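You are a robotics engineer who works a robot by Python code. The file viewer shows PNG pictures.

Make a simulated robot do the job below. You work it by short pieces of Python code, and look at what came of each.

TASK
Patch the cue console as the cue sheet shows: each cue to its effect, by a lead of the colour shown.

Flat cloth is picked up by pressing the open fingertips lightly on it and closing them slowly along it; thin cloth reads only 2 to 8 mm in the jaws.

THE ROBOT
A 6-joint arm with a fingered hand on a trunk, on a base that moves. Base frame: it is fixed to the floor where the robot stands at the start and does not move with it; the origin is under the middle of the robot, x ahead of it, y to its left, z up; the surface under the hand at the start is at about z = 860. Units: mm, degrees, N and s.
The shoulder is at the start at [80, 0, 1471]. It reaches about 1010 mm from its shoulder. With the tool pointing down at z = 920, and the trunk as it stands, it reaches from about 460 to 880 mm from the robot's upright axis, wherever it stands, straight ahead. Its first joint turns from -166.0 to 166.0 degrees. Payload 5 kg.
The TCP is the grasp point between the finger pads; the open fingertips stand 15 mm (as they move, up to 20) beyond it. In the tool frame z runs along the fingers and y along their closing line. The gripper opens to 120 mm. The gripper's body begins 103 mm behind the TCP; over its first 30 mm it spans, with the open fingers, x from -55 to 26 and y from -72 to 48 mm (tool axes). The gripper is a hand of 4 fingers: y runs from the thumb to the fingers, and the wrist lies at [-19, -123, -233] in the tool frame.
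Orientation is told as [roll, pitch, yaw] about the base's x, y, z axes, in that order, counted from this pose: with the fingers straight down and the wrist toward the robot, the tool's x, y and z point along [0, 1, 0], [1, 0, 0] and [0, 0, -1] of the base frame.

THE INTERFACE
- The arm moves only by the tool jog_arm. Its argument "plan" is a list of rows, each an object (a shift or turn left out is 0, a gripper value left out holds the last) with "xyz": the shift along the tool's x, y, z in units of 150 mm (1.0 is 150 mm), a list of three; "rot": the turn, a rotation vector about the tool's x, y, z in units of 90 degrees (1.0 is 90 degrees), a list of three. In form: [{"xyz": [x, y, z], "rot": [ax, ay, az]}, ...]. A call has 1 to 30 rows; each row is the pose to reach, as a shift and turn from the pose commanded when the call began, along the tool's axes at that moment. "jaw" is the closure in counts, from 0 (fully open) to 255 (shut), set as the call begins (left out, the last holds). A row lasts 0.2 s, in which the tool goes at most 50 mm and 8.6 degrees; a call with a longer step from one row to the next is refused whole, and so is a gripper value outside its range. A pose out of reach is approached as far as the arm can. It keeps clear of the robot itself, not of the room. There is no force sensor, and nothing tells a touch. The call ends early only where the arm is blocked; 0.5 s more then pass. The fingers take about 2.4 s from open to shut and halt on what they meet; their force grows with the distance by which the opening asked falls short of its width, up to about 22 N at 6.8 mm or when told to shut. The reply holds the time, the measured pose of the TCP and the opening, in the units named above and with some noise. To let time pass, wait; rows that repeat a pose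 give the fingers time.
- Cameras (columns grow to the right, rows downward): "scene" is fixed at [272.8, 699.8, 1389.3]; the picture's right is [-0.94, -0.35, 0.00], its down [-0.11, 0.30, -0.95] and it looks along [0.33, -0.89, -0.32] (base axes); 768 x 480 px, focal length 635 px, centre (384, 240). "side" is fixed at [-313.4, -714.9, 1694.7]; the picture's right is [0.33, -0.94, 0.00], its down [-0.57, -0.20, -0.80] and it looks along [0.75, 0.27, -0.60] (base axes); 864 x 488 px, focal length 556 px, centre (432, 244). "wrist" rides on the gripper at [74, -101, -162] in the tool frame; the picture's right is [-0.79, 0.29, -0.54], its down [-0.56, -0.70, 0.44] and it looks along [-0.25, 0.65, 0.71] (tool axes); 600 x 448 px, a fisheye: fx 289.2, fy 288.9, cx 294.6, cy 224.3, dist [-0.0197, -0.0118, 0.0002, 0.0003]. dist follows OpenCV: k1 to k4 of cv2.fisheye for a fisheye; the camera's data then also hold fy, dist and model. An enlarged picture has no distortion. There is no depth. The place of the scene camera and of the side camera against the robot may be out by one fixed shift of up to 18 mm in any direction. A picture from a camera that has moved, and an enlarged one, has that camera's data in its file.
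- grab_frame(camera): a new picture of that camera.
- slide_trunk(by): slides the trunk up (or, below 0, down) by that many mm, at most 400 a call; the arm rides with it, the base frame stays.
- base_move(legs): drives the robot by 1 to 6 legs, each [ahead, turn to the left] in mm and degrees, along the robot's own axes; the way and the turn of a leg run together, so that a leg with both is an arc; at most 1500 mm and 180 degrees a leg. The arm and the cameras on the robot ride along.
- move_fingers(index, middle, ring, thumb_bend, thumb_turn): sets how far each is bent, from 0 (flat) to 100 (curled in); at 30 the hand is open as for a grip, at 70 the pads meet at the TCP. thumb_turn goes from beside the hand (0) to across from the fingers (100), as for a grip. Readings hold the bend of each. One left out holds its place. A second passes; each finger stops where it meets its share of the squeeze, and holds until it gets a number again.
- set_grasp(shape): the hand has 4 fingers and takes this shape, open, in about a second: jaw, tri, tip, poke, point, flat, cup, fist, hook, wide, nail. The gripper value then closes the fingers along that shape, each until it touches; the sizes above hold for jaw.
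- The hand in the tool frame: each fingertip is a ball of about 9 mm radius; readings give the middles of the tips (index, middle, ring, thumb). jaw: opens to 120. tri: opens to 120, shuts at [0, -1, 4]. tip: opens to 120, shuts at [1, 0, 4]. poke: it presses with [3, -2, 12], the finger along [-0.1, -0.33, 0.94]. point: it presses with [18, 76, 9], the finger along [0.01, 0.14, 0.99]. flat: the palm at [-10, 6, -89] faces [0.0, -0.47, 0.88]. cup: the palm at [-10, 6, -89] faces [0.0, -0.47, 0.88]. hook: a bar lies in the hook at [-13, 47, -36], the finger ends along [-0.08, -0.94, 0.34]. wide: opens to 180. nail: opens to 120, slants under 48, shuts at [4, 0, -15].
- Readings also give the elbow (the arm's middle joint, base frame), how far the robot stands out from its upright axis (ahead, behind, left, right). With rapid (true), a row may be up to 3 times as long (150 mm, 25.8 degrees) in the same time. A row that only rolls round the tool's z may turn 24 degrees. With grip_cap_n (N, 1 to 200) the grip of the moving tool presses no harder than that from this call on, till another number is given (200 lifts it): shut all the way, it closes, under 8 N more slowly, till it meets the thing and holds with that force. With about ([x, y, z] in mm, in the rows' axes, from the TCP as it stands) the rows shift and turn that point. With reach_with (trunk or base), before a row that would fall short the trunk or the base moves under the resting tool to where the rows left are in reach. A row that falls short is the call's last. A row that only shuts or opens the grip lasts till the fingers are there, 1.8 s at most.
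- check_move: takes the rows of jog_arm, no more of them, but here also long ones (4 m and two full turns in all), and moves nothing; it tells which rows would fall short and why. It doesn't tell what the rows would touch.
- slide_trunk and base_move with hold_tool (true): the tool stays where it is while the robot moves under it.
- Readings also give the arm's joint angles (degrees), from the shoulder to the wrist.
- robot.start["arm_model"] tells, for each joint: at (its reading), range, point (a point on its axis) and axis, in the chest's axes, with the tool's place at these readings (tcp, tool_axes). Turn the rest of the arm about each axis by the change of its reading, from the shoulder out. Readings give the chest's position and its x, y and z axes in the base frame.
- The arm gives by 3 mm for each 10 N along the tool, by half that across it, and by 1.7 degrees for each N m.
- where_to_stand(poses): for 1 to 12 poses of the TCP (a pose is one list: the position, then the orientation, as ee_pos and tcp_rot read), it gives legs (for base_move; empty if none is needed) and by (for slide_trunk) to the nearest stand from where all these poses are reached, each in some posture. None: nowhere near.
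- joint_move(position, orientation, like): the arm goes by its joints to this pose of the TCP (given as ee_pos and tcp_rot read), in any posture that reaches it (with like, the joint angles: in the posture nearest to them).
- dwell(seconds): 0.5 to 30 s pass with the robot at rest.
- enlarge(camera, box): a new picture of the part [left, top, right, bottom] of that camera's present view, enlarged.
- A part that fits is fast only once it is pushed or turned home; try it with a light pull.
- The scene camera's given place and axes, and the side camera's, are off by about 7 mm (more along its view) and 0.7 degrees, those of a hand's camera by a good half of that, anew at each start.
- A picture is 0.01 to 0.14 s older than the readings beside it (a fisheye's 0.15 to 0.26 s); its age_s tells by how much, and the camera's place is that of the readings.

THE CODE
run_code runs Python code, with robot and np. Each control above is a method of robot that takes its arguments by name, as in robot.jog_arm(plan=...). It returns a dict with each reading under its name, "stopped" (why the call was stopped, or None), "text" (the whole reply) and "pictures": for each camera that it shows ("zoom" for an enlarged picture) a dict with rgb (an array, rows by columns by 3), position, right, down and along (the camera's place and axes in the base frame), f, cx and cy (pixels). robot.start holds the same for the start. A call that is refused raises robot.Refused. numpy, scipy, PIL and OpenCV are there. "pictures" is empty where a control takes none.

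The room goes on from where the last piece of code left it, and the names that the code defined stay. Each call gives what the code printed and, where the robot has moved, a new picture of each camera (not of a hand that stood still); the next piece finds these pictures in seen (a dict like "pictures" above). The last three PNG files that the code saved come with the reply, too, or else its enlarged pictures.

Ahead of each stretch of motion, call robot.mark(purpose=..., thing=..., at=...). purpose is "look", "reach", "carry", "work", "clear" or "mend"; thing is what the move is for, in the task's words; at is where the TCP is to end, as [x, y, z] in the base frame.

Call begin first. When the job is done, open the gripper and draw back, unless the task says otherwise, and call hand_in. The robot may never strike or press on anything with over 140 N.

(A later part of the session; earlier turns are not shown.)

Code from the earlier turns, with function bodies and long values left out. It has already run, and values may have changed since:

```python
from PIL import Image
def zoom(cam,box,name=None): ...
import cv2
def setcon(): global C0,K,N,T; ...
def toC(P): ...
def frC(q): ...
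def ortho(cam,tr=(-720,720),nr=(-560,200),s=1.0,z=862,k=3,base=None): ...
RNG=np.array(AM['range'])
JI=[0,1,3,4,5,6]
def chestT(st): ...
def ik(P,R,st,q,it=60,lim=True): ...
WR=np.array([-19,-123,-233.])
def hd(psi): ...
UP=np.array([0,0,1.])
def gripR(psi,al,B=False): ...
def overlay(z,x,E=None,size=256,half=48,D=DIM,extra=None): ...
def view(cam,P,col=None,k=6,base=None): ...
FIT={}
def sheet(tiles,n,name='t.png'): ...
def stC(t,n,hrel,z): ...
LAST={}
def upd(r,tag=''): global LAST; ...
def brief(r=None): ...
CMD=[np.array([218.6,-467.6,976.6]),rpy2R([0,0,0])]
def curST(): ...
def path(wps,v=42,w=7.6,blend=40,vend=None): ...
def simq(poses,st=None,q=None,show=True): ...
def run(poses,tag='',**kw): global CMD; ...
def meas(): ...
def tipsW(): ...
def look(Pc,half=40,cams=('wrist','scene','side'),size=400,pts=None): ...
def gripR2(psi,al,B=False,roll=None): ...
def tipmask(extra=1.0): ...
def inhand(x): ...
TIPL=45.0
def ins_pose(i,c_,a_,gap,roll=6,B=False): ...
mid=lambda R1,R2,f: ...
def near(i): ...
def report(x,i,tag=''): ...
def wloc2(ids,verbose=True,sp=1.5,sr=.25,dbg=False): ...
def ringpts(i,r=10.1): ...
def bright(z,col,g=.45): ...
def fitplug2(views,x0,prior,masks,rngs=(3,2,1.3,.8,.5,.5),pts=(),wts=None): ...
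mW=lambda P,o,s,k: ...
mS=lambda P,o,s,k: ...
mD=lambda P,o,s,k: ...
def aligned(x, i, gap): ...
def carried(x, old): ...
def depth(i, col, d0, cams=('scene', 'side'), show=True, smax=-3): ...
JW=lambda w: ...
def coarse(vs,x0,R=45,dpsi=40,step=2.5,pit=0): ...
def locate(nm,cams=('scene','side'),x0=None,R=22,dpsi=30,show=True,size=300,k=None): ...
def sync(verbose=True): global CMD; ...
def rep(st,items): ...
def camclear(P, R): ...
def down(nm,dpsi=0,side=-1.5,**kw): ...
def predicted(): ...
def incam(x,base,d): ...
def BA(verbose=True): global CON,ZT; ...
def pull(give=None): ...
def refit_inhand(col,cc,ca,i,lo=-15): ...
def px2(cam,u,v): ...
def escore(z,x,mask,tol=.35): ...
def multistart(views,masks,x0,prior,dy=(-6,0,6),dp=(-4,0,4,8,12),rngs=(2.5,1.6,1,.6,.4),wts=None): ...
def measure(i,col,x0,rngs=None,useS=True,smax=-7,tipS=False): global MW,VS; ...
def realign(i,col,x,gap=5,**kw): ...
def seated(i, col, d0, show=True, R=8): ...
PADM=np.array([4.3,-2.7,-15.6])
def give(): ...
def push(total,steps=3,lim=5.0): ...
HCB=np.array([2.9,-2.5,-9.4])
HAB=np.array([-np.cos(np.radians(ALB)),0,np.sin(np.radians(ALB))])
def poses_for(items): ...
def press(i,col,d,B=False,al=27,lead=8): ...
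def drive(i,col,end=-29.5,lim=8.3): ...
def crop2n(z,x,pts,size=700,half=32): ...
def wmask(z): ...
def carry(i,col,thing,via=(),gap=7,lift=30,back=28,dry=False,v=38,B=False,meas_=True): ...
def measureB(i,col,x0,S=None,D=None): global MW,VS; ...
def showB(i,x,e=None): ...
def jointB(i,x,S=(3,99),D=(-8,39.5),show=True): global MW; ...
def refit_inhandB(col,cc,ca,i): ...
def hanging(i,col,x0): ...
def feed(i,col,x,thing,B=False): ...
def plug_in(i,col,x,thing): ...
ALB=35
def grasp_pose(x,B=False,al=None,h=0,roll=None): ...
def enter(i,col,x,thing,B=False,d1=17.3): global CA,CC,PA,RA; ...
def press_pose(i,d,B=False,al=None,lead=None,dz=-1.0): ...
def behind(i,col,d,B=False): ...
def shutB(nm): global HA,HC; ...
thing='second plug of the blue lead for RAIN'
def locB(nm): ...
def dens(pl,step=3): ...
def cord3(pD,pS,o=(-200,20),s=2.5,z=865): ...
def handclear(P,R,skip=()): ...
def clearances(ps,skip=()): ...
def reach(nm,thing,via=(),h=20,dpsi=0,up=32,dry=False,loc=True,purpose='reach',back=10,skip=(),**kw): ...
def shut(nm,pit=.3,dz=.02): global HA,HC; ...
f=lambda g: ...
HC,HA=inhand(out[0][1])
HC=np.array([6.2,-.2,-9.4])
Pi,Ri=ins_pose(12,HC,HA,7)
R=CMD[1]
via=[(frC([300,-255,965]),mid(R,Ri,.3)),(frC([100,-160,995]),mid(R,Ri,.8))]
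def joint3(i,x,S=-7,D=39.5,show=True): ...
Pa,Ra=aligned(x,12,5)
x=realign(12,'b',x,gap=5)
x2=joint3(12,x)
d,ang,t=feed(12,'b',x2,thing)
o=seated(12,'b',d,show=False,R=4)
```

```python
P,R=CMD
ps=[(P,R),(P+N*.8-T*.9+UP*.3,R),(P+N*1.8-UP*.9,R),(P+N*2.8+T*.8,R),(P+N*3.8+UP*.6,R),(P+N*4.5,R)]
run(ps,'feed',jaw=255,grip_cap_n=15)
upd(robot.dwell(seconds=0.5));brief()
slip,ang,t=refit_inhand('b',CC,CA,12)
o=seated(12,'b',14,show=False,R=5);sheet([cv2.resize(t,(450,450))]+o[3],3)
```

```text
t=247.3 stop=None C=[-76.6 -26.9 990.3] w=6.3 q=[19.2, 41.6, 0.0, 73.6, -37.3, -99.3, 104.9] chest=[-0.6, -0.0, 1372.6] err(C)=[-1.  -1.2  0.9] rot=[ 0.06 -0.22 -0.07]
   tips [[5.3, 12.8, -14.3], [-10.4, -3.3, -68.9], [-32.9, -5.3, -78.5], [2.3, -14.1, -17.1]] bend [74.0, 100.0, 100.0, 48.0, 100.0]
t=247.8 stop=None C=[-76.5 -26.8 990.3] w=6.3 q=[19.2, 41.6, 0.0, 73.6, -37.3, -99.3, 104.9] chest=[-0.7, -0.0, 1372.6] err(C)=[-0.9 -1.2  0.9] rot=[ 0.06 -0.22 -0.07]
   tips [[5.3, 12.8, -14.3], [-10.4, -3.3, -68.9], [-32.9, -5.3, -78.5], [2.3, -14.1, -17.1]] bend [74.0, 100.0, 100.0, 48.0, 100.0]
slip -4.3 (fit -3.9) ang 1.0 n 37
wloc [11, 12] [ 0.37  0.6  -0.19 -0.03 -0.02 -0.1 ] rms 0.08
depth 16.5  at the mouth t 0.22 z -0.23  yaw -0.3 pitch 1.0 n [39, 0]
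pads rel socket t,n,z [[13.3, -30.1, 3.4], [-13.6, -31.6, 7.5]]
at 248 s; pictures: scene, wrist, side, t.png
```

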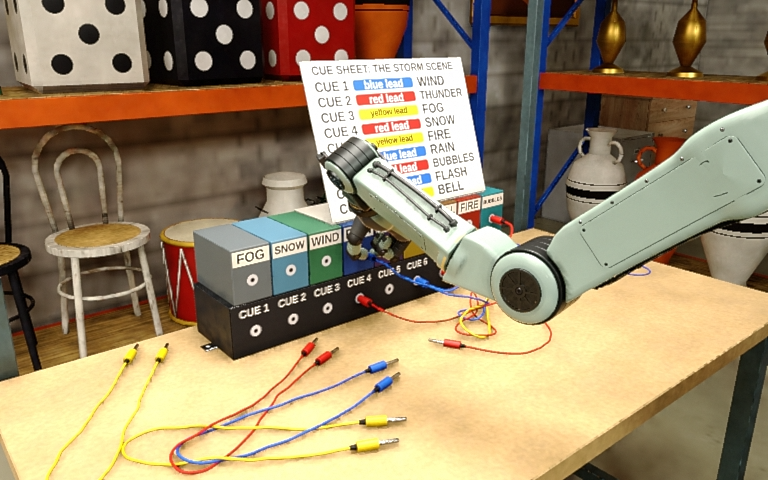

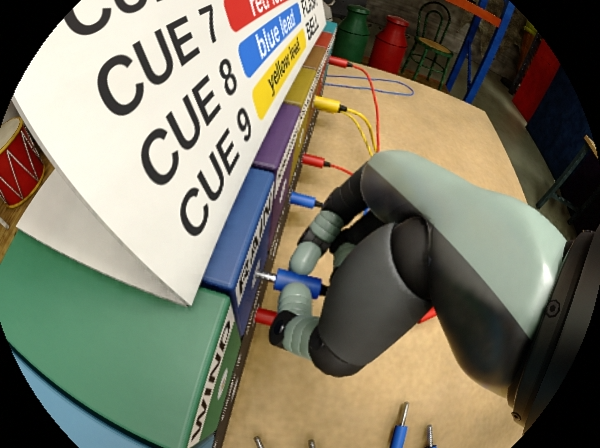

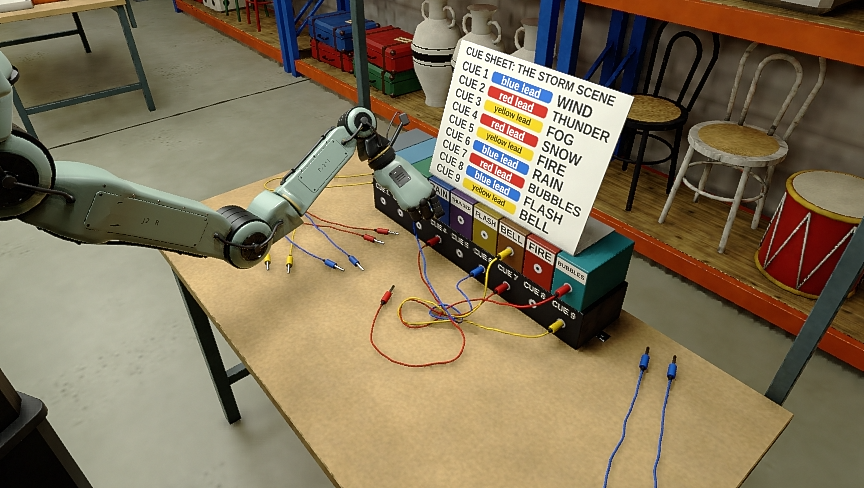

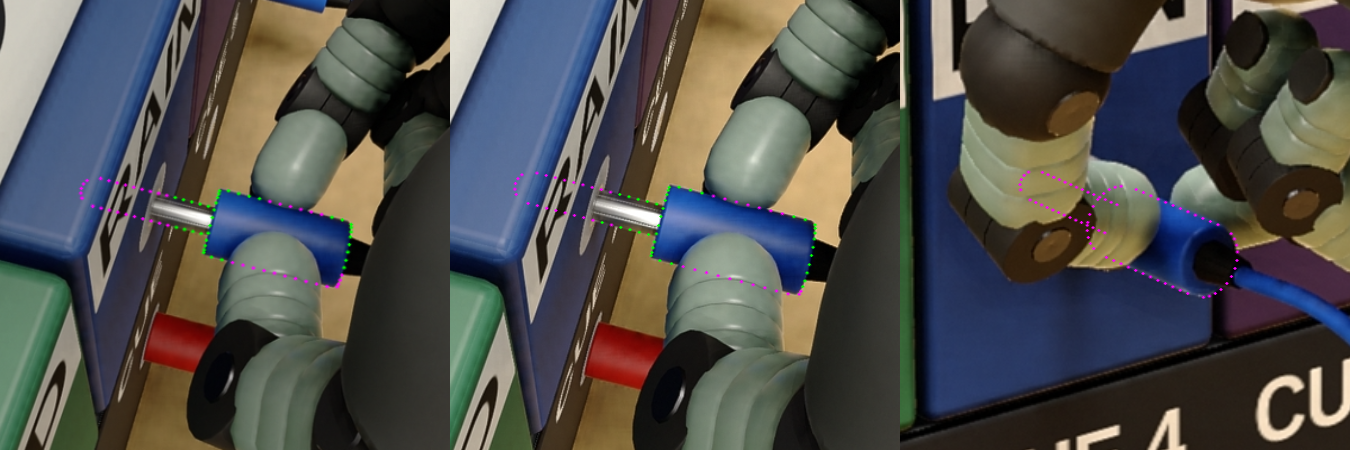

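```python
d=press(12,'b',16.5);print(d)
o=seated(12,'b',d,show=True,R=4)
```

```text
t=249.3 stop=None C=[-74.1 -52.  984.6] w=15.8 q=[16.6, 38.2, 0.0, 76.4, -45.0, -101.1, 106.4] chest=[-0.3, -0.3, 1372.6] err(C)=[-1.  -0.3  1. ] rot=[-0.14  0.1   0.05]
   tips [[3.6, 17.1, -13.1], [-10.9, -5.1, -59.0], [-32.7, -8.3, -70.3], [3.0, -18.2, -16.6]] bend [73.0, 95.0, 97.0, 48.0, 100.0]
t=250.6 stop=None C=[-74.7 -51.7 984.9] w=0.8 q=[16.5, 38.3, 0.0, 76.2, -45.0, -101.1, 106.4] chest=[-0.5, -0.2, 1372.6] err(C)=[-1.6 -0.1  1.3] rot=[-0.14  0.1   0.05]
   tips [[5.7, 9.4, -14.1], [-11.2, -3.4, -61.3], [-32.7, -8.3, -70.3], [3.2, -12.5, -16.1]] bend [75.0, 96.0, 98.0, 50.0, 100.0]
t=251.5 stop=None C=[-72.9 -48.2 984.2] w=1.3 q=[16.8, 39.0, 0.0, 74.6, -44.8, -100.3, 106.8] chest=[-1.1, 1.3, 1372.5] err(C)=[-0.9 -4.9  1.5] rot=[-0.14  0.1   0.05]
   tips [[5.7, 9.4, -14.1], [-10.6, -3.9, -65.4], [-32.5, -7.3, -73.5], [0.0, -11.6, -16.3]] bend [75.0, 98.0, 100.0, 49.0, 100.0]
t=252.4 stop=None C=[-71.6 -43.9 984.8] w=2.2 q=[16.8, 40.0, 0.0, 72.8, -44.8, -99.7, 107.5] chest=[-2.5, 1.8, 1373.6] err(C)=[ 0.9 -8.9  2.2] rot=[-0.23  0.2   0.23]
   tips [[5.0, 9.7, -13.7], [-10.6, -3.9, -65.4], [-32.5, -7.3, -73.5], [-1.0, -11.8, -18.0]] bend [75.0, 98.0, 100.0, 48.0, 100.0]
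RESISTS: give 8.9
21.588362212467274
wloc [11, 12, 13] [-0.14 -0.44 -1.71  0.06 -0.01  0.02] rms 0.11
depth 21.6  at the mouth t -0.10 z 0.38  yaw -1.8 pitch 1.8 n [52, 0]
pads rel socket t,n,z [[11.4, -44.1, 0.4], [-10.1, -49.6, 1.2]]
at 253 s; pictures: scene, wrist, side, t.png
```

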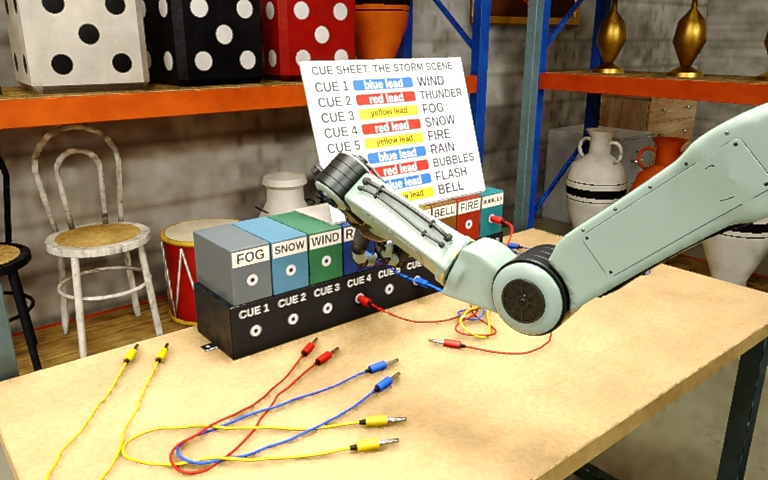

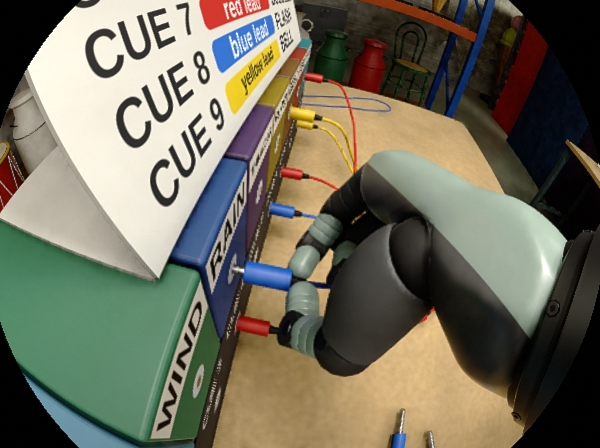

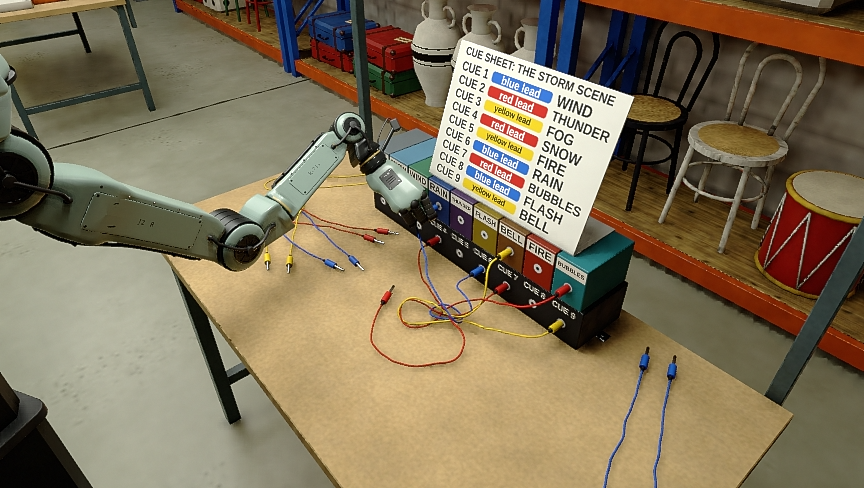

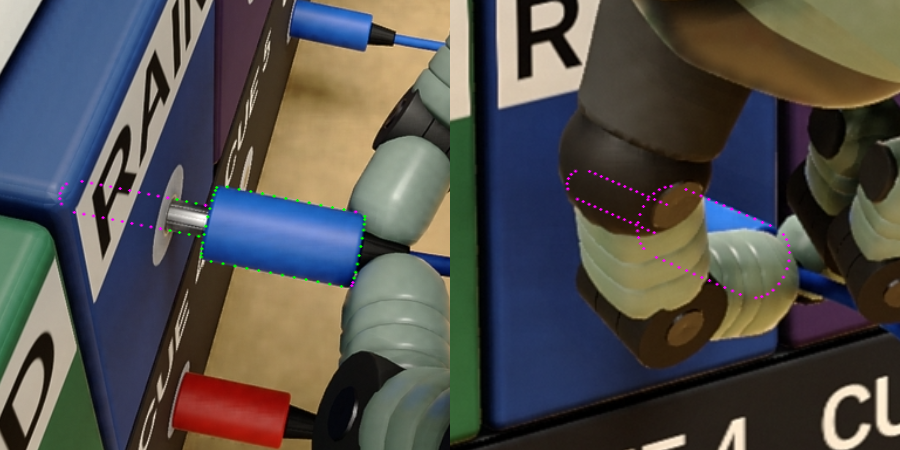

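```python
P,R=CMD;P1=P-T*1.6-UP*1.8
run([(P-N*1.5-T*.6-UP*.6,R),(P1-N*1,R),(P1+N*1.5,R),(P1+N*3,R)],'push');g=give();print('give',g)
if g<8.3:
    P,R=CMD;n0=(P+R@PADM-K[12])@N;L=-29.5-n0;print(L)
    run([(P+N*L*f,R) for f in(.35,.75,1)],'push')
upd(robot.dwell(seconds=0.5));brief()
d=float(np.clip((meas()[0]+R@PADM-K[12])@N+67,5,29.5))
o=seated(12,'b',d,show=True,R=4)
```

```text
t=254.1 stop=None C=[-73.  -40.1 984.2] w=2.4 q=[16.8, 40.4, 0.0, 71.8, -44.7, -99.3, 108.0] chest=[-2.3, 1.1, 1372.7] err(C)=[ 1.1 -8.1  3.4] rot=[-0.23  0.3   0.23]
   tips [[6.2, 8.6, -13.3], [-10.6, -3.9, -65.4], [-32.5, -7.3, -73.5], [-1.0, -11.8, -18.0]] bend [75.0, 98.0, 100.0, 48.0, 100.0]
give 8.137014488902983
5.3333333333334565
t=254.9 stop=None C=[-73.6 -32.9 984. ] w=2.4 q=[16.9, 41.4, 0.0, 69.9, -44.6, -98.7, 108.6] chest=[-2.3, 1.0, 1372.7] err(C)=[ 0.5 -6.2  3.2] rot=[-0.28  0.3   0.32]
   tips [[4.9, 9.7, -13.5], [-10.6, -3.9, -65.4], [-32.5, -7.3, -73.5], [-1.0, -11.8, -18.0]] bend [75.0, 98.0, 100.0, 48.0, 100.0]
t=255.4 stop=None C=[-73.6 -32.9 984. ] w=2.4 q=[16.9, 41.4, 0.0, 69.9, -44.6, -98.6, 108.6] chest=[-2.8, 1.4, 1372.8] err(C)=[ 0.5 -6.2  3.2] rot=[-0.14  0.3   0.28]
   tips [[4.9, 9.7, -13.5], [-10.6, -3.9, -65.4], [-32.5, -7.3, -73.5], [-1.0, -11.8, -18.0]] bend [75.0, 98.0, 100.0, 48.0, 100.0]
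wloc [11, 12, 13] [ 0.08  1.11 -0.32 -0.11 -0.03 -0.04] rms 0.11
depth 29.9  at the mouth t 0.25 z -0.47  yaw -2.0 pitch 3.5 n [31, 0]
pads rel socket t,n,z [[10.6, -36.4, -2.9], [-11.7, -40.5, -1.6]]
at 255 s; pictures: scene, wrist, side, t.png
```

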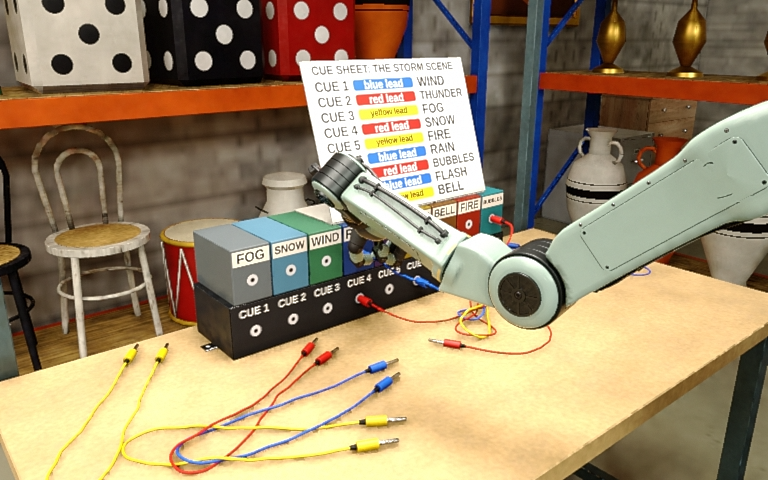

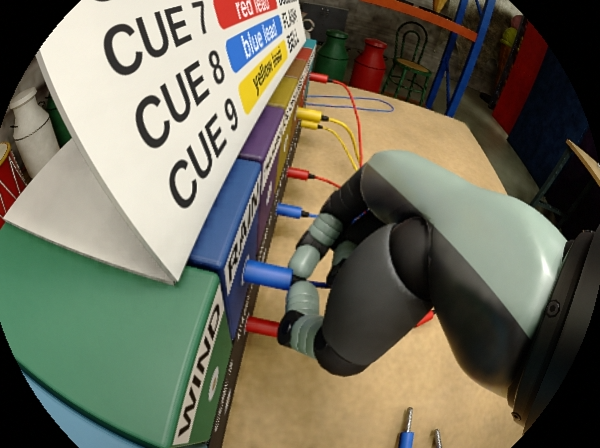

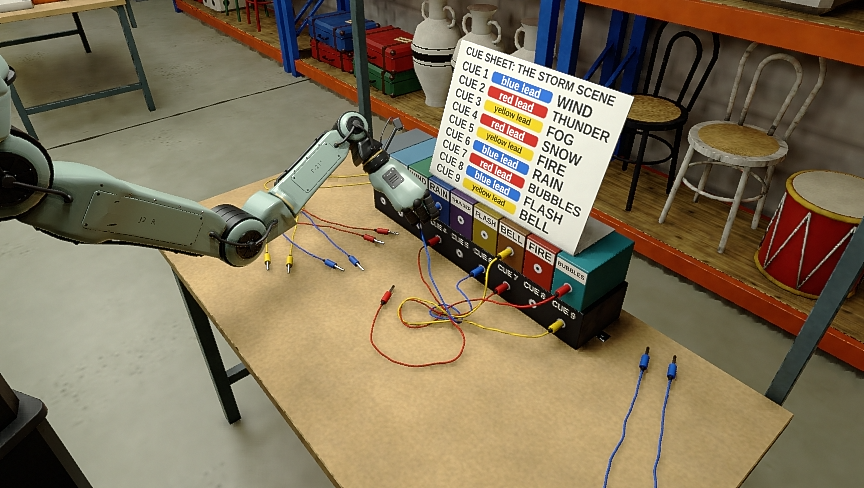

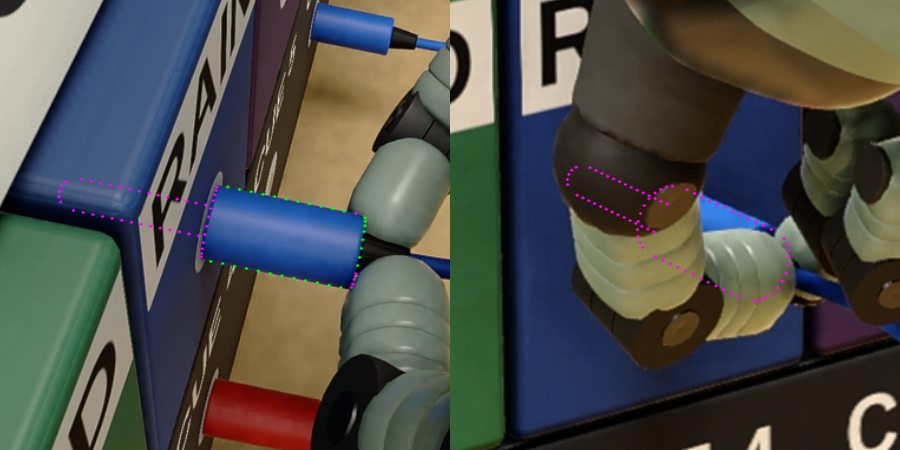

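```python
Image.fromarray(zoom('scene',[100,380,320,480])['rgb']).save('a.png')
Image.fromarray(zoom('side',[250,165,410,280])['rgb']).save('b.png')
Image.fromarray(ortho('side',(-700,-100),(-400,180),1.8,z=863,k=6)).save('c.png')
```

```text
at 255 s; pictures: a.png, b.png, c.png
```

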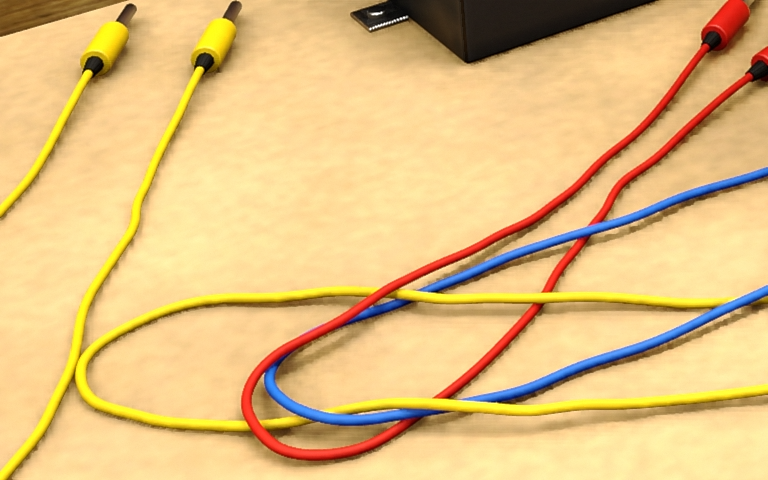

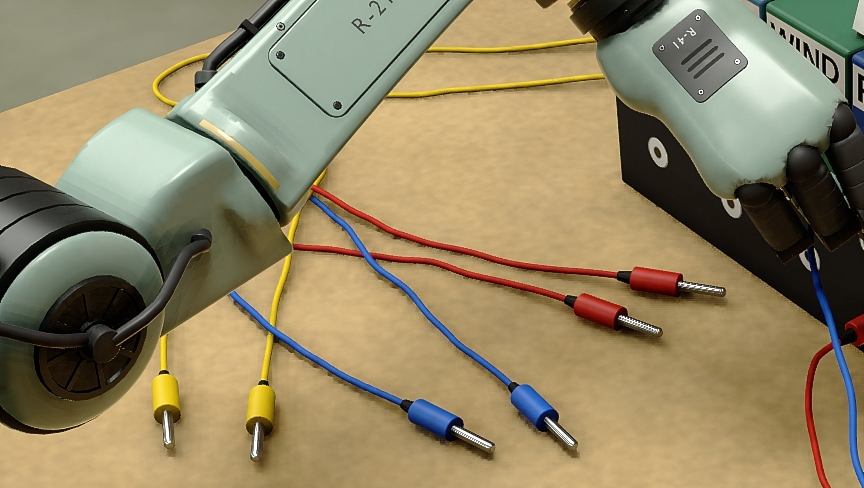

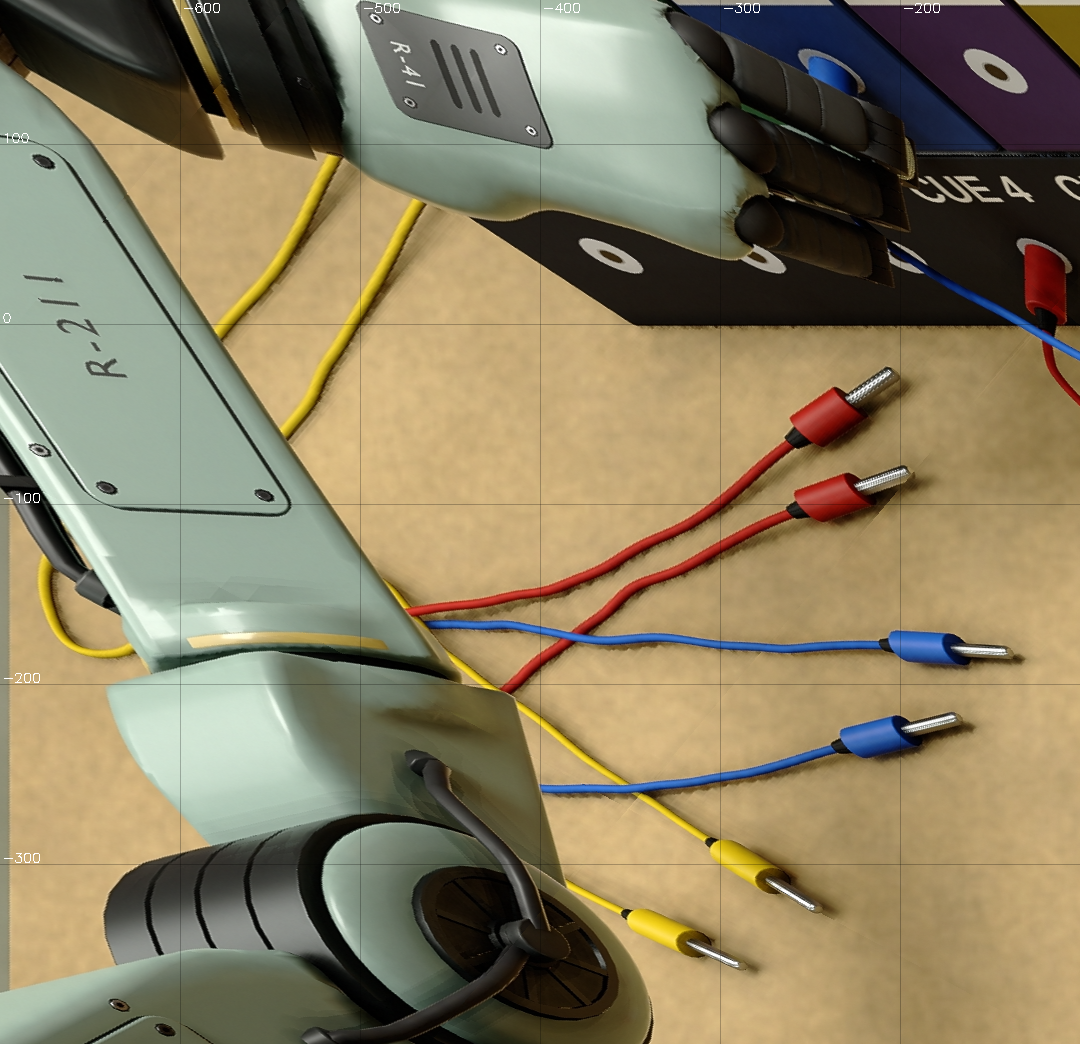

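```python
def setB(al):
    global ALB,HCB,HAB
    ALB=al;a=np.radians(al);HAB=np.array([-np.cos(a),0,np.sin(a)]);HCB=np.array([3.8,-2,-15.5])+5*HAB+5*np.array([np.sin(a),0,np.cos(a)])
setB(46);PLUGGED=[6,17,8,15,3,5,12]
print(JI,[ (j['range']) for j in robot.start['arm_model']['joints']] if 'joints' in robot.start['arm_model'] else robot.start['arm_model'].keys())
items=['R1bB','#13','R1aB','#1','B1bB','#0','B1aB','#11','Y2bB','#16','Y2aB','#4','Y1bB','#2','Y1aB','#9','R2b',10]
rep(curST(),items)
```

```text
[0, 1, 3, 4, 5, 6] dict_keys(['at', 'range', 'point', 'axis', 'slides', 'tcp', 'tool_axes'])
   R1bB: [2, 25, 74, -46, -66, -1] elbow [-168. -566. 1021.]
   #13: [47, 37, 78, 43, -85, -117] elbow [  10. -484. 1073.]
   R1aB: [7, 26, 73, -34, -52, -19] elbow [-153. -555. 1024.]
   #1: [24, 31, 74, 33, -63, -107] elbow [ -93. -511. 1042.]
   B1bB: [-4, 9, 97, -50, -79, 1] elbow [-129. -664.  978.]
   #0: [17, 33, 71, 28, -58, -100] elbow [-126. -505. 1051.]
   B1aB: [0, 21, 80, -54, -86, 13] elbow [-162. -591. 1008.]
   #11: [32, 34, 84, 35, -79, -105] elbow [ -61. -491. 1057.]
   Y2bB: --
   #16: [65, 56, 41, 51, -85, -142] elbow [ 136. -455. 1179.]
   Y2aB: --
   #4: [47, 34, 68, 45, -75, -126] elbow [   5. -501. 1058.]
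   Y1bB: --
   #2: [32, 30, 75, 37, -68, -113] elbow [ -62. -513. 1041.]
   Y1aB: --
   #9: [17, 36, 81, 25, -71, -94] elbow [-131. -487. 1066.]
   R2b: [32, 1, 110, -19, -71, 65] elbow [ -68. -702.  967.]
   10: [7, 48, 60, -39, -100, 117] elbow [-201. -448. 1131.]

at 255 s; pictures: none, as the robot has not moved
```

```python
print(RNG.tolist(),WR)
def fastq(P,R,st):
    cp,cR=chestT(st);w=cR.T@(P+R@WR-cp);a=-np.degrees(np.arctan2(w[1],w[0]-80));best=None
    for q5,q7 in((0,0),(30,-100),(-30,100),(-50,0)):
        q,e=ik(P,R,st,[a,30,0,70,q5,-70,q7],30)
        if e<1 and q[5]<0: return q
    return None
def scan(items,stands):
    ps=poses_for(items);print(' '*26+' '.join('%9s'%str(i) for i in items))
    for s in stands:
        st=stC(*s);cp,cR=chestT(st);o=[]
        for nm,(P,R) in ps:
            q=fastq(P,R,st)
            o.append('%9s'%('--' if q is None else '%d/%d'%(q[3],q[5])))
        print('%-26s'%str(s)+' '.join(o))
it2=['Y1bB','Y1aB','#2','#9','Y2aB','Y2bB','#4','#16','B1bB','B1aB','#0','#11','R2b',10]
scan(it2,[(t,n,h,z) for (t,n,h) in((-81,-728,-30),(-200,-740,-60),(-300,-740,-60),(-300,-815,-60),(-400,-740,-60),(-200,-815,-60),(-200,-740,0),(-300,-740,0)) for z in(1373,1470)])
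```

```text
[[-164.0, 164.0], [-66.0, 124.0], [0.0, 0.0], [2.0, 147.0], [-164.0, 164.0], [-115.0, 115.0], [-172.0, 172.0]] [ -19. -123. -233.]
                               Y1bB      Y1aB        #2        #9      Y2aB      Y2bB        #4       #16      B1bB      B1aB        #0       #11       R2b        10
(-81, -728, -30, 1373)           --        --    95/-72    99/-76        --        --    91/-81    75/-97   106/-88    92/-95    90/-63   104/-84   122/-72   81/-111
(-81, -728, -30, 1470)           --        --    82/-59    90/-62        --        --    77/-70    64/-89    91/-79    77/-86    76/-48    95/-72   107/-57   71/-101
(-200, -740, -60, 1373)      24/-25        --    85/-75    95/-78        --        --    75/-82    42/-90   109/-78    95/-86    85/-66    94/-85   116/-68   81/-106
(-200, -740, -60, 1470)          --        --    71/-63    85/-65   69/-111   72/-112    58/-71        --    94/-67    79/-76    71/-52    85/-74   101/-52    71/-95
(-300, -740, -60, 1373)      49/-33    11/-16    79/-80    96/-83   97/-114        --    61/-84        --   115/-68   101/-77    86/-72    89/-89   111/-66   87/-103
(-300, -740, -60, 1470)          --        --    64/-69    86/-71   82/-105   86/-107    39/-72        --   100/-56    86/-67    72/-59    79/-79    96/-50    78/-92
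(-300, -815, -60, 1373)          --        --    59/-72    78/-76   85/-108   91/-109    28/-71        --   104/-65    88/-73    67/-65    70/-82    99/-64    67/-95
(-300, -815, -60, 1470)          --        --    36/-59    67/-65    68/-99   75/-100        --        --    89/-53    71/-63    49/-52    59/-72    85/-48    56/-83
(-400, -740, -60, 1373)      58/-36    42/-29    69/-83    92/-87  105/-104  111/-106    33/-81        --   117/-59   104/-68    83/-77    79/-92   102/-66    90/-99
(-400, -740, -60, 1470)      29/-14        --    51/-72    83/-77    90/-96    96/-98        --        --   101/-44    88/-57    68/-66    69/-83    87/-50    81/-87
(-200, -815, -60, 1373)          --        --    66/-68    77/-71   72/-113   77/-114    52/-73        --    99/-73    81/-80    66/-59    76/-78   104/-67    59/-96
(-200, -815, -60, 1470)          --        --    47/-55    66/-59   52/-103   59/-104    22/-58        --    83/-62    64/-70    47/-45    65/-68    90/-52    46/-85
(-200, -740, 0, 1373)        59/-38    39/-31    90/-81   104/-84        --        --    75/-88    27/-90   119/-73   106/-82    95/-72    99/-92   118/-67   95/-108
(-200, -740, 0, 1470)        30/-18        --    76/-70    95/-72   84/-111   87/-113    59/-77        --   103/-61    91/-72    81/-60    90/-81   103/-50    86/-97
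(-300, -740, 0, 1373)        68/-40    55/-35    82/-86   102/-89  109/-110  113/-113    58/-89        --   122/-61   110/-72    93/-78    91/-95   110/-67   98/-103
(-300, -740, 0, 1470)        47/-22    20/-10    67/-76    93/-78   94/-101   98/-104    34/-76        --   106/-47    94/-61    79/-67    81/-86    95/-51    90/-92
at 255 s; pictures: none, as the robot has not moved
```

```python
tl=locate('R1b',('scene','side'),R=8,dpsi=8,show=False)+locate('R1a',('scene','side'),R=8,dpsi=8,show=False)
sheet(tl,4)
x=FIT['R1b'].copy();x[3]-=14
Rg=grasp_pose(x,B=True)[1];R=CMD[1]
via=[(frC([-100,-125,1010]),mid(R,Rg,.15)),(frC([-195,-135,965]),mid(R,Rg,.75))]
ps=reach('R1b','x',via=via,B=True,dpsi=-14,up=22,back=22,dry=True,skip=(12,))
```

```text
R1b ('scene', 'side') [-230.89  -99.7   867.56] psi 70.2 score 1.35 n [59, 69] moved 0.7
R1a ('scene', 'side') [-234.33  -55.38  867.62] psi 55.4 score 1.34 n [56, 60] moved 0.6
rows 24 maxerr 0.0 qmin [   3.   19.   68.  -55. -103.  -22.] qmax [ 17.  42. 100. -33. -57. 109.] maxstep 8 elbow [-145. -602.  999.]
hand-console 50 (row 0) hand-plugs 99 (row 0) cam 125 / 99
at 255 s; pictures: t.png
```

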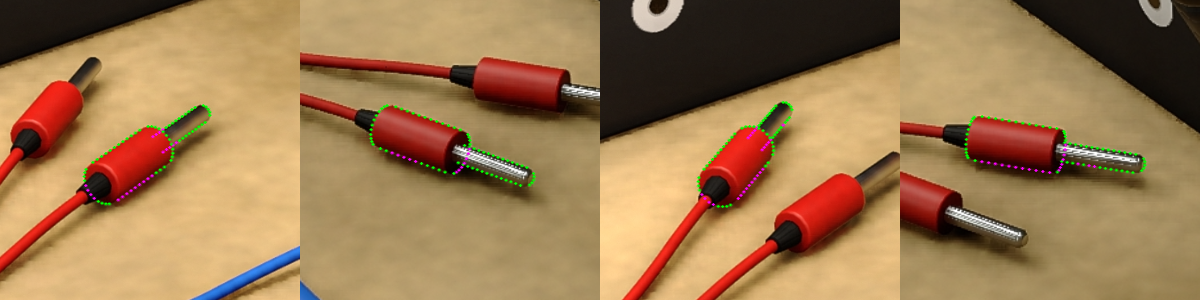

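```python
pull()
thing='first plug of the red lead for THUNDER'
reach('R1b',thing,via=via,B=True,dpsi=-14,up=22,back=22,loc=False,skip=(12,),h=22)
print(depth(12,'b',29,show=False)[0])
def hoverB(nm):
    x0=FIT[nm].copy()
    t1=locate(nm,('wrist',),R=5,dpsi=3,show=False,size=450,k=3.2);xw=FIT[nm].copy()
    FIT[nm]=x0.copy();FIT[nm]=.55*xw+.45*x0;FIT[nm][2]=867.5
    sheet(t1+look(x0[:3],65,cams=('scene','side'),size=450),3)
hoverB('R1b')
```

```text
t=256.4 stop=None C=[-74.  -36.9 984.6] w=1.3 q=[16.8, 40.5, 0.0, 71.9, -44.6, -99.2, 107.8] chest=[-0.1, -0.4, 1374.4] err(C)=[0.  0.4 3.8] rot=[-0.14  0.1   0.05]
   tips [[6.5, 7.7, -14.0], [-10.8, -4.7, -66.9], [-33.2, -6.0, -76.0], [0.9, -11.6, -17.0]] bend [75.0, 100.0, 100.0, 49.0, 100.0]
rows 24 maxerr 0.0 qmin [   3.   18.   72.  -55. -104.  -22.] qmax [ 17.  40. 100. -33. -57. 108.] maxstep 8 elbow [-144. -602. 1000.]
hand-console 54 (row 20) hand-plugs 99 (row 0) cam 129 / 99
t=262.1 stop=None C=[-224.4  -94.1  885.9] w=28.4 q=[5.5, 20.1, 0.0, 86.4, -32.7, -60.2, -21.2] chest=[-0.2, -0.3, 1374.4] err(C)=[0.6 1.3 0.7] rot=[ 0.05  0.2  -0.23]
   tips [[4.0, 24.1, -15.1], [-11.0, -3.5, -55.9], [-32.5, -7.8, -65.1], [2.9, -24.5, -16.9]] bend [71.0, 93.0, 95.0, 48.0, 100.0]
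scene depth 29.5 tilt [0.21 0.62] n 14 25
side depth 29.7 tilt [-0.78  0.18] n 19 23
{'scene': np.float64(29.501238863689423), 'side': np.float64(29.693952529162534)}
R1b ('wrist',) [-228.91 -101.77  867.5 ] psi 70.2 score 1.42 n [42] moved 2.9
at 263 s; pictures: scene, wrist, side, t.png
```

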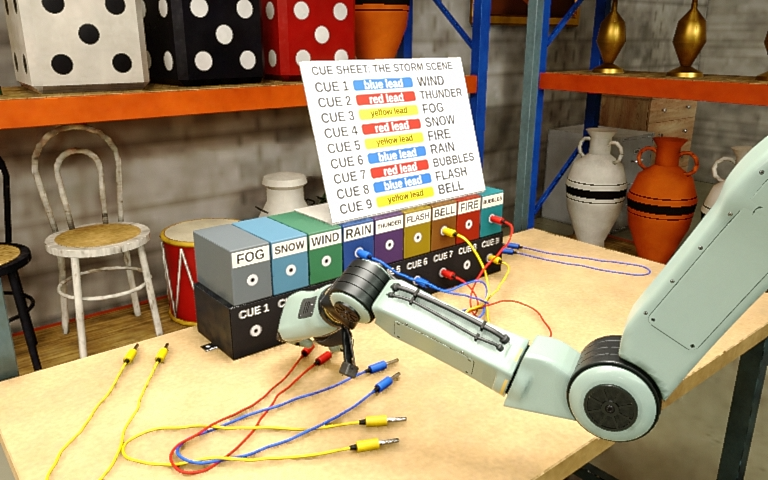

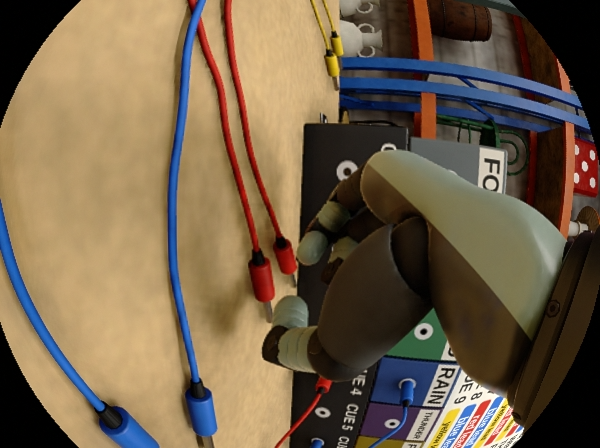

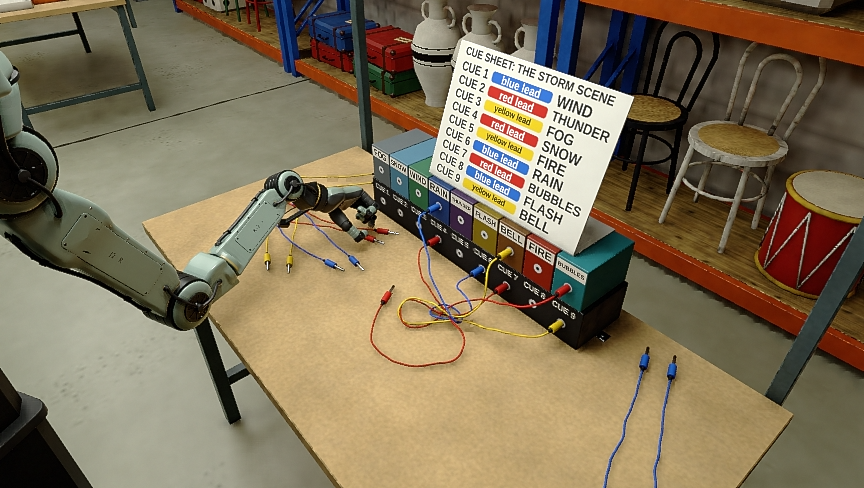

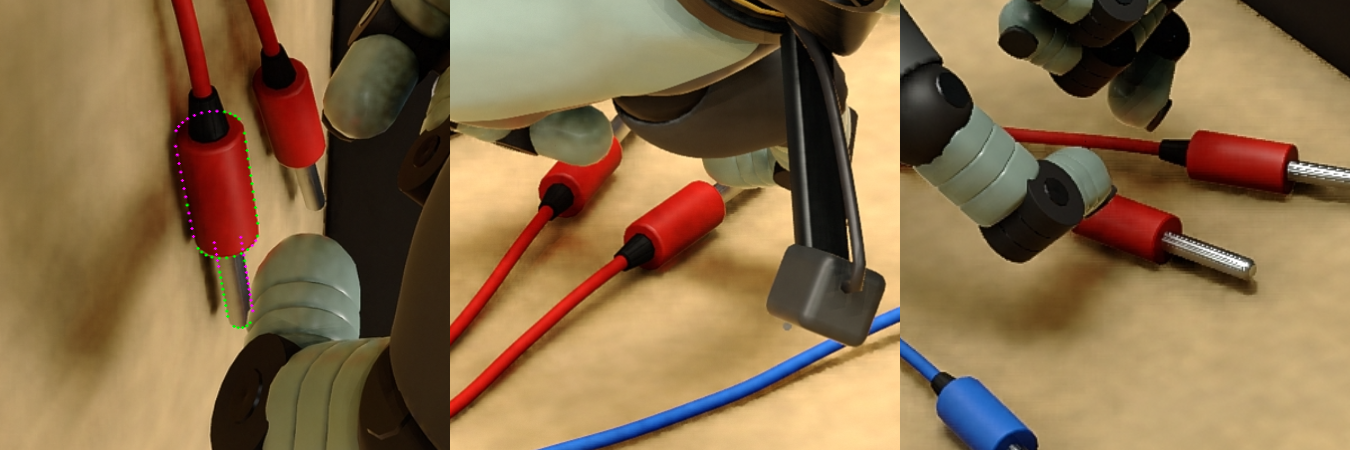

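```python
def hoverB(nm,x0=None):
    x0=(FIT[nm] if x0 is None else x0).copy();col=nm[0].lower()
    b=robot.grab_frame(camera='wrist')['pictures']['wrist'];zw=view('wrist',x0[:3]+8*hd(x0[3]),col,k=3.2,base=b);tm=tipmask();m=lambda P,o,s,k:tm(P,o)
    xw,E=fitplug2([zw],x0,(2.5,2.5,2.5,3,.5),[m],rngs=(3,2.2,1.5,1,.6,.4))
    print('wrist - fixed',toC(xw[:3])-toC(x0[:3]),'psi %.1f'%xw[3],'score %.0f'%escore(zw,xw,m,.25))
    sheet([overlay(zw,xw,E[0],450,50)]+look(x0[:3],65,cams=('scene','side'),size=450),3)
    x=.5*(xw+x0);x[2]=867.5;x[4]=0;FIT[nm]=x;return xw
x0=np.r_[frC([-230.89,-99.7,867.5]),70.2,0]
xw=hoverB('R1b',x0)
```

```text
wrist - fixed [ 2.7  -0.67 -0.56] psi 70.5 score 34
at 263 s; pictures: t.png
```

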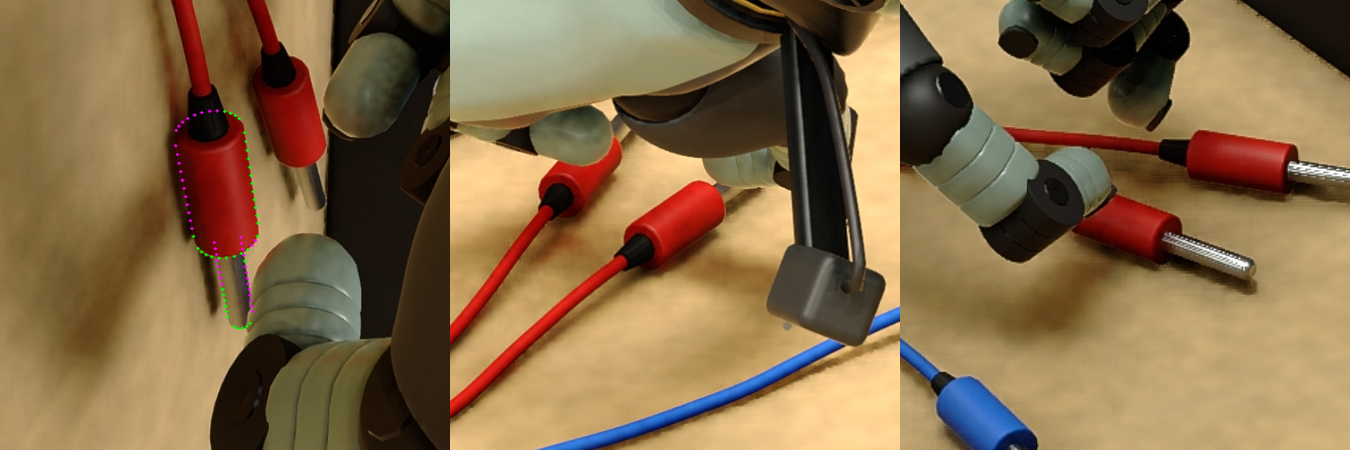

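```python
FIT['R1b'][:3]=frC([-230.2,-99.9,867.5])
h=down('R1b',B=True,dpsi=-14);print(h)
def shutB(nm,dps=(-4,0,4)):
    global HC,HA
    run([tuple(CMD)],'close',jaw=255,grip_cap_n=6)
    b=robot.grab_frame(camera='wrist')['pictures']['wrist'];col=nm[0].lower();c=FIT[nm][:3]+8*hd(FIT[nm][3])
    zw=bright(view('wrist',c,col,k=5,base=b),col,.7);zd=view('side',c,col);tm=tipmask();vs=[zw,zd];ms=[wmask(zw),lambda P,o,s,k:tm(P,o)]
    best=None
    for dl in(-2,0,2):
        for dp in dps:
            x0=FIT[nm].copy();x0[:3]+=dl*np.cross(hd(x0[3]),UP);x0[3]+=dp
            x,E=fitplug2(vs,x0,(4,4,.3,6,1),ms,rngs=(2.5,2,1.3,.8,.5));s=sum(escore(z,x,m,.3) for z,m in zip(vs,ms))
            if best is None or s>best[0]: best=(s,x,E)
    s,x,E=best;HC,HA=inhand(x);print('in hand',HC,HA,'score %.0f'%s,'moved',toC(x[:3])-toC(FIT[nm][:3]),x[3]-FIT[nm][3],'pads z',tipsW()[[0,3],2]);FIT[nm]=x
    sheet([overlay(z,x,e,450,40) for z,e in zip(vs,E)]+look(c,45,cams=('scene',),size=450),3)
if h<874.5: shutB('R1b',dps=(-14,-9,-4,0))
else: sheet(look(FIT['R1b'][:3],60,size=450),3)
```

```text
rows 4 maxerr 0.0 qmin [  5.  19.  83. -35. -59. -20.] qmax [  5.  20.  86. -34. -57. -18.] maxstep 1 elbow [-141. -593. 1003.]
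t=263.7 stop=None C=[-224.2  -95.9  864.7] w=28.7 q=[5.5, 19.3, 0.0, 83.9, -33.8, -57.3, -19.0] chest=[-0.3, -0.2, 1374.4] err(C)=[0.1 1.1 1.5] rot=[-0.09  0.2  -0.22]
   tips [[3.6, 23.0, -14.6], [-11.0, -3.5, -55.9], [-32.5, -7.8, -65.1], [2.9, -24.5, -16.9]] bend [71.0, 93.0, 95.0, 48.0, 100.0]
pads along,lat,z [[-11.2, -20.8, 872.3], [-0.7, 25.5, 874.4]]
874.4457952424345
t=265.4 stop=None C=[-224.2  -96.   865.1] w=7.9 q=[5.5, 19.3, 0.0, 83.9, -33.8, -57.4, -19.0] chest=[-0.3, -0.2, 1374.4] err(C)=[0.1 1.1 1.9] rot=[-0.09  0.3  -0.22]
   tips [[5.4, 11.2, -14.5], [-11.9, -5.2, -61.2], [-32.7, -7.7, -71.2], [2.9, -17.2, -16.2]] bend [74.0, 96.0, 98.0, 48.0, 100.0]
in hand [ 3.26 -2.65 -6.76] [-0.71 -0.02  0.71] score 37 moved [ 1.52 -2.24 -0.01] -12.962269907848963 pads z [871.34 874.37]
at 265 s; pictures: scene, wrist, side, t.png
```

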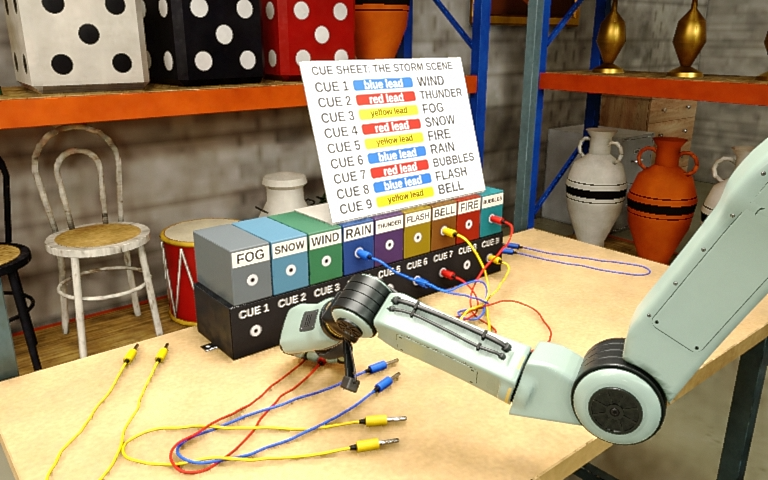

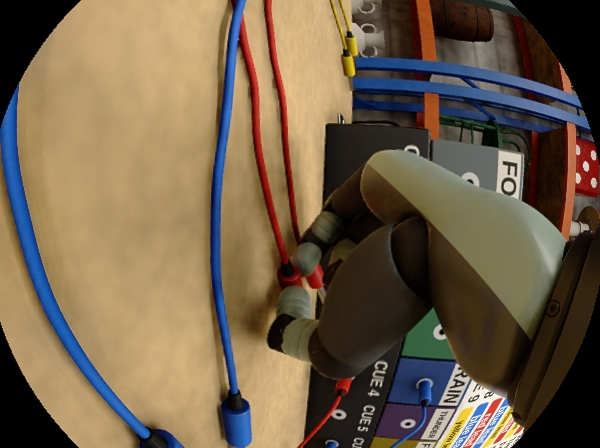

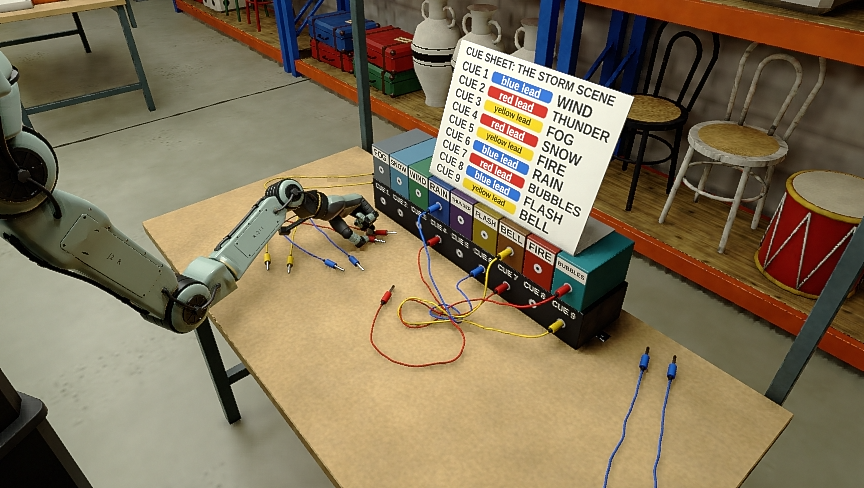

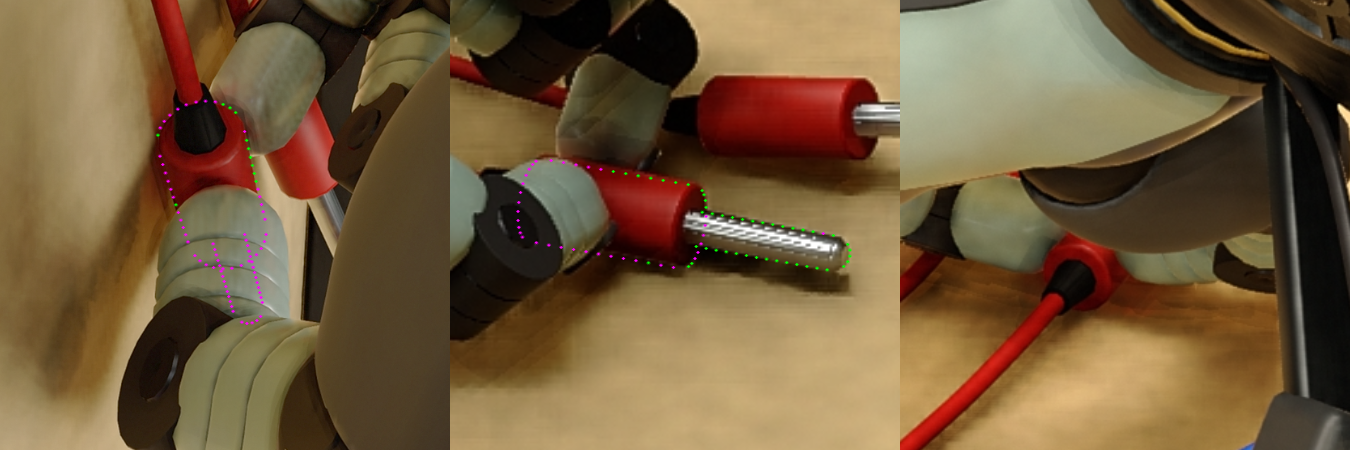

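```python
def carry(i,col,thing,via=(),gap=7,lift=30,back=22,dry=False,v=36,B=False,meas_=True,cap=10,skip=()):
    Pi,Ri=ins_pose(i,HC,HA,gap,B=B);P,R=CMD
    first=[(P+UP*h,R) for h in(4,11)]
    save=list(CMD);CMD[0]=first[-1][0]
    ps=first+path([(P+UP*lift,R)]+list(via)+[(Pi-back*N+UP*2,Ri),(Pi,Ri)],v=v,blend=25);CMD[0]=save[0]
    end=[ins_pose(i,HC,HA,-17,B=B),press_pose(i,16,B),press_pose(i,33,B)]
    Q,e=simq(ps+end);clearances(ps+end,skip)
    if dry: return ps
    assert e<2 and Q[:,3].min()>18
    robot.mark(purpose='carry',thing=thing,at=Pi.round().tolist())
    r=run(ps,'carry',jaw=255,grip_cap_n=cap);upd(robot.dwell(seconds=0.5))
    if LAST['gripper_width']<3.5: print('LOST THE PLUG');return None
    if meas_: return (measureB if B else measure)(i,col,predicted())
def press_pose(i,d,B=False,al=None,lead=None,dz=-2.3):
    R=gripR2(4,48,True,3) if B else gripR(8,27)
    return K[i]+N*(d-TIPL-26)+UP*dz-T*(0 if B else .7)-R@PADM,R
Pi,Ri=ins_pose(13,HC,HA,7,B=True);R=CMD[1]
via=[(frC([-150,-128,893]),mid(R,Ri,.1)),(frC([-55,-150,950]),mid(R,Ri,.45)),(frC([0,-115,1000]),mid(R,Ri,.9))]
ps=carry(13,'r',thing,via=via,B=True,lift=22,dry=True)
for p in ps[::2]: print(toC(p[0]).round(),handclear(*p))
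```

```text
rows 18 maxerr 0.0 qmin [   5.    8.   78.  -34.  -91. -117.] qmax [ 48.  38. 113.  45. -58. -19.] maxstep 13 elbow [ -69. -650.  977.]
hand-console 9 (row 15) hand-plugs 13 (row 17) cam 180 / 99
[-224.  -97.  867.] (np.float64(55.5), 99)
[-219.  -99.  884.] (np.float64(58.1), 99)
[-162. -123.  892.] (np.float64(82.8), 99)
[-102. -139.  922.] (np.float64(103.2), np.float64(81.1))
[ -49. -145.  956.] (np.float64(115.9), np.float64(70.7))
[ -18. -126.  984.] (np.float64(105.3), np.float64(66.5))
[  -2.  -79. 1000.] (np.float64(66.4), np.float64(45.5))
[ -3. -45. 998.] (np.float64(33.1), np.float64(21.7))
at 265 s; pictures: none, as the robot has not moved
```

```python
x=carry(13,'r',thing,via=via,B=True,lift=22,v=32)
```

```text
rows 19 maxerr 0.0 qmin [   5.    8.   78.  -34.  -91. -117.] qmax [ 49.  38. 113.  45. -58. -19.] maxstep 12 elbow [ -75. -652.  977.]
hand-console 9 (row 16) hand-plugs 13 (row 18) cam 180 / 99
t=269.1 stop=None C=[ -2.1 -45.3 999.3] w=5.2 q=[47.7, 34.7, 0.0, 83.9, 44.1, -89.0, -115.3] chest=[0.2, -0.8, 1374.4] err(C)=[ 0.4 -0.3  1.6] rot=[-0.16 -0.07  0.26]
   tips [[4.9, 9.4, -15.3], [-10.3, -3.0, -69.7], [-32.9, -5.2, -76.9], [2.7, -13.7, -18.5]] bend [75.0, 100.0, 100.0, 48.0, 100.0]
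LOST THE PLUG
at 270 s; pictures: scene, wrist, side
```

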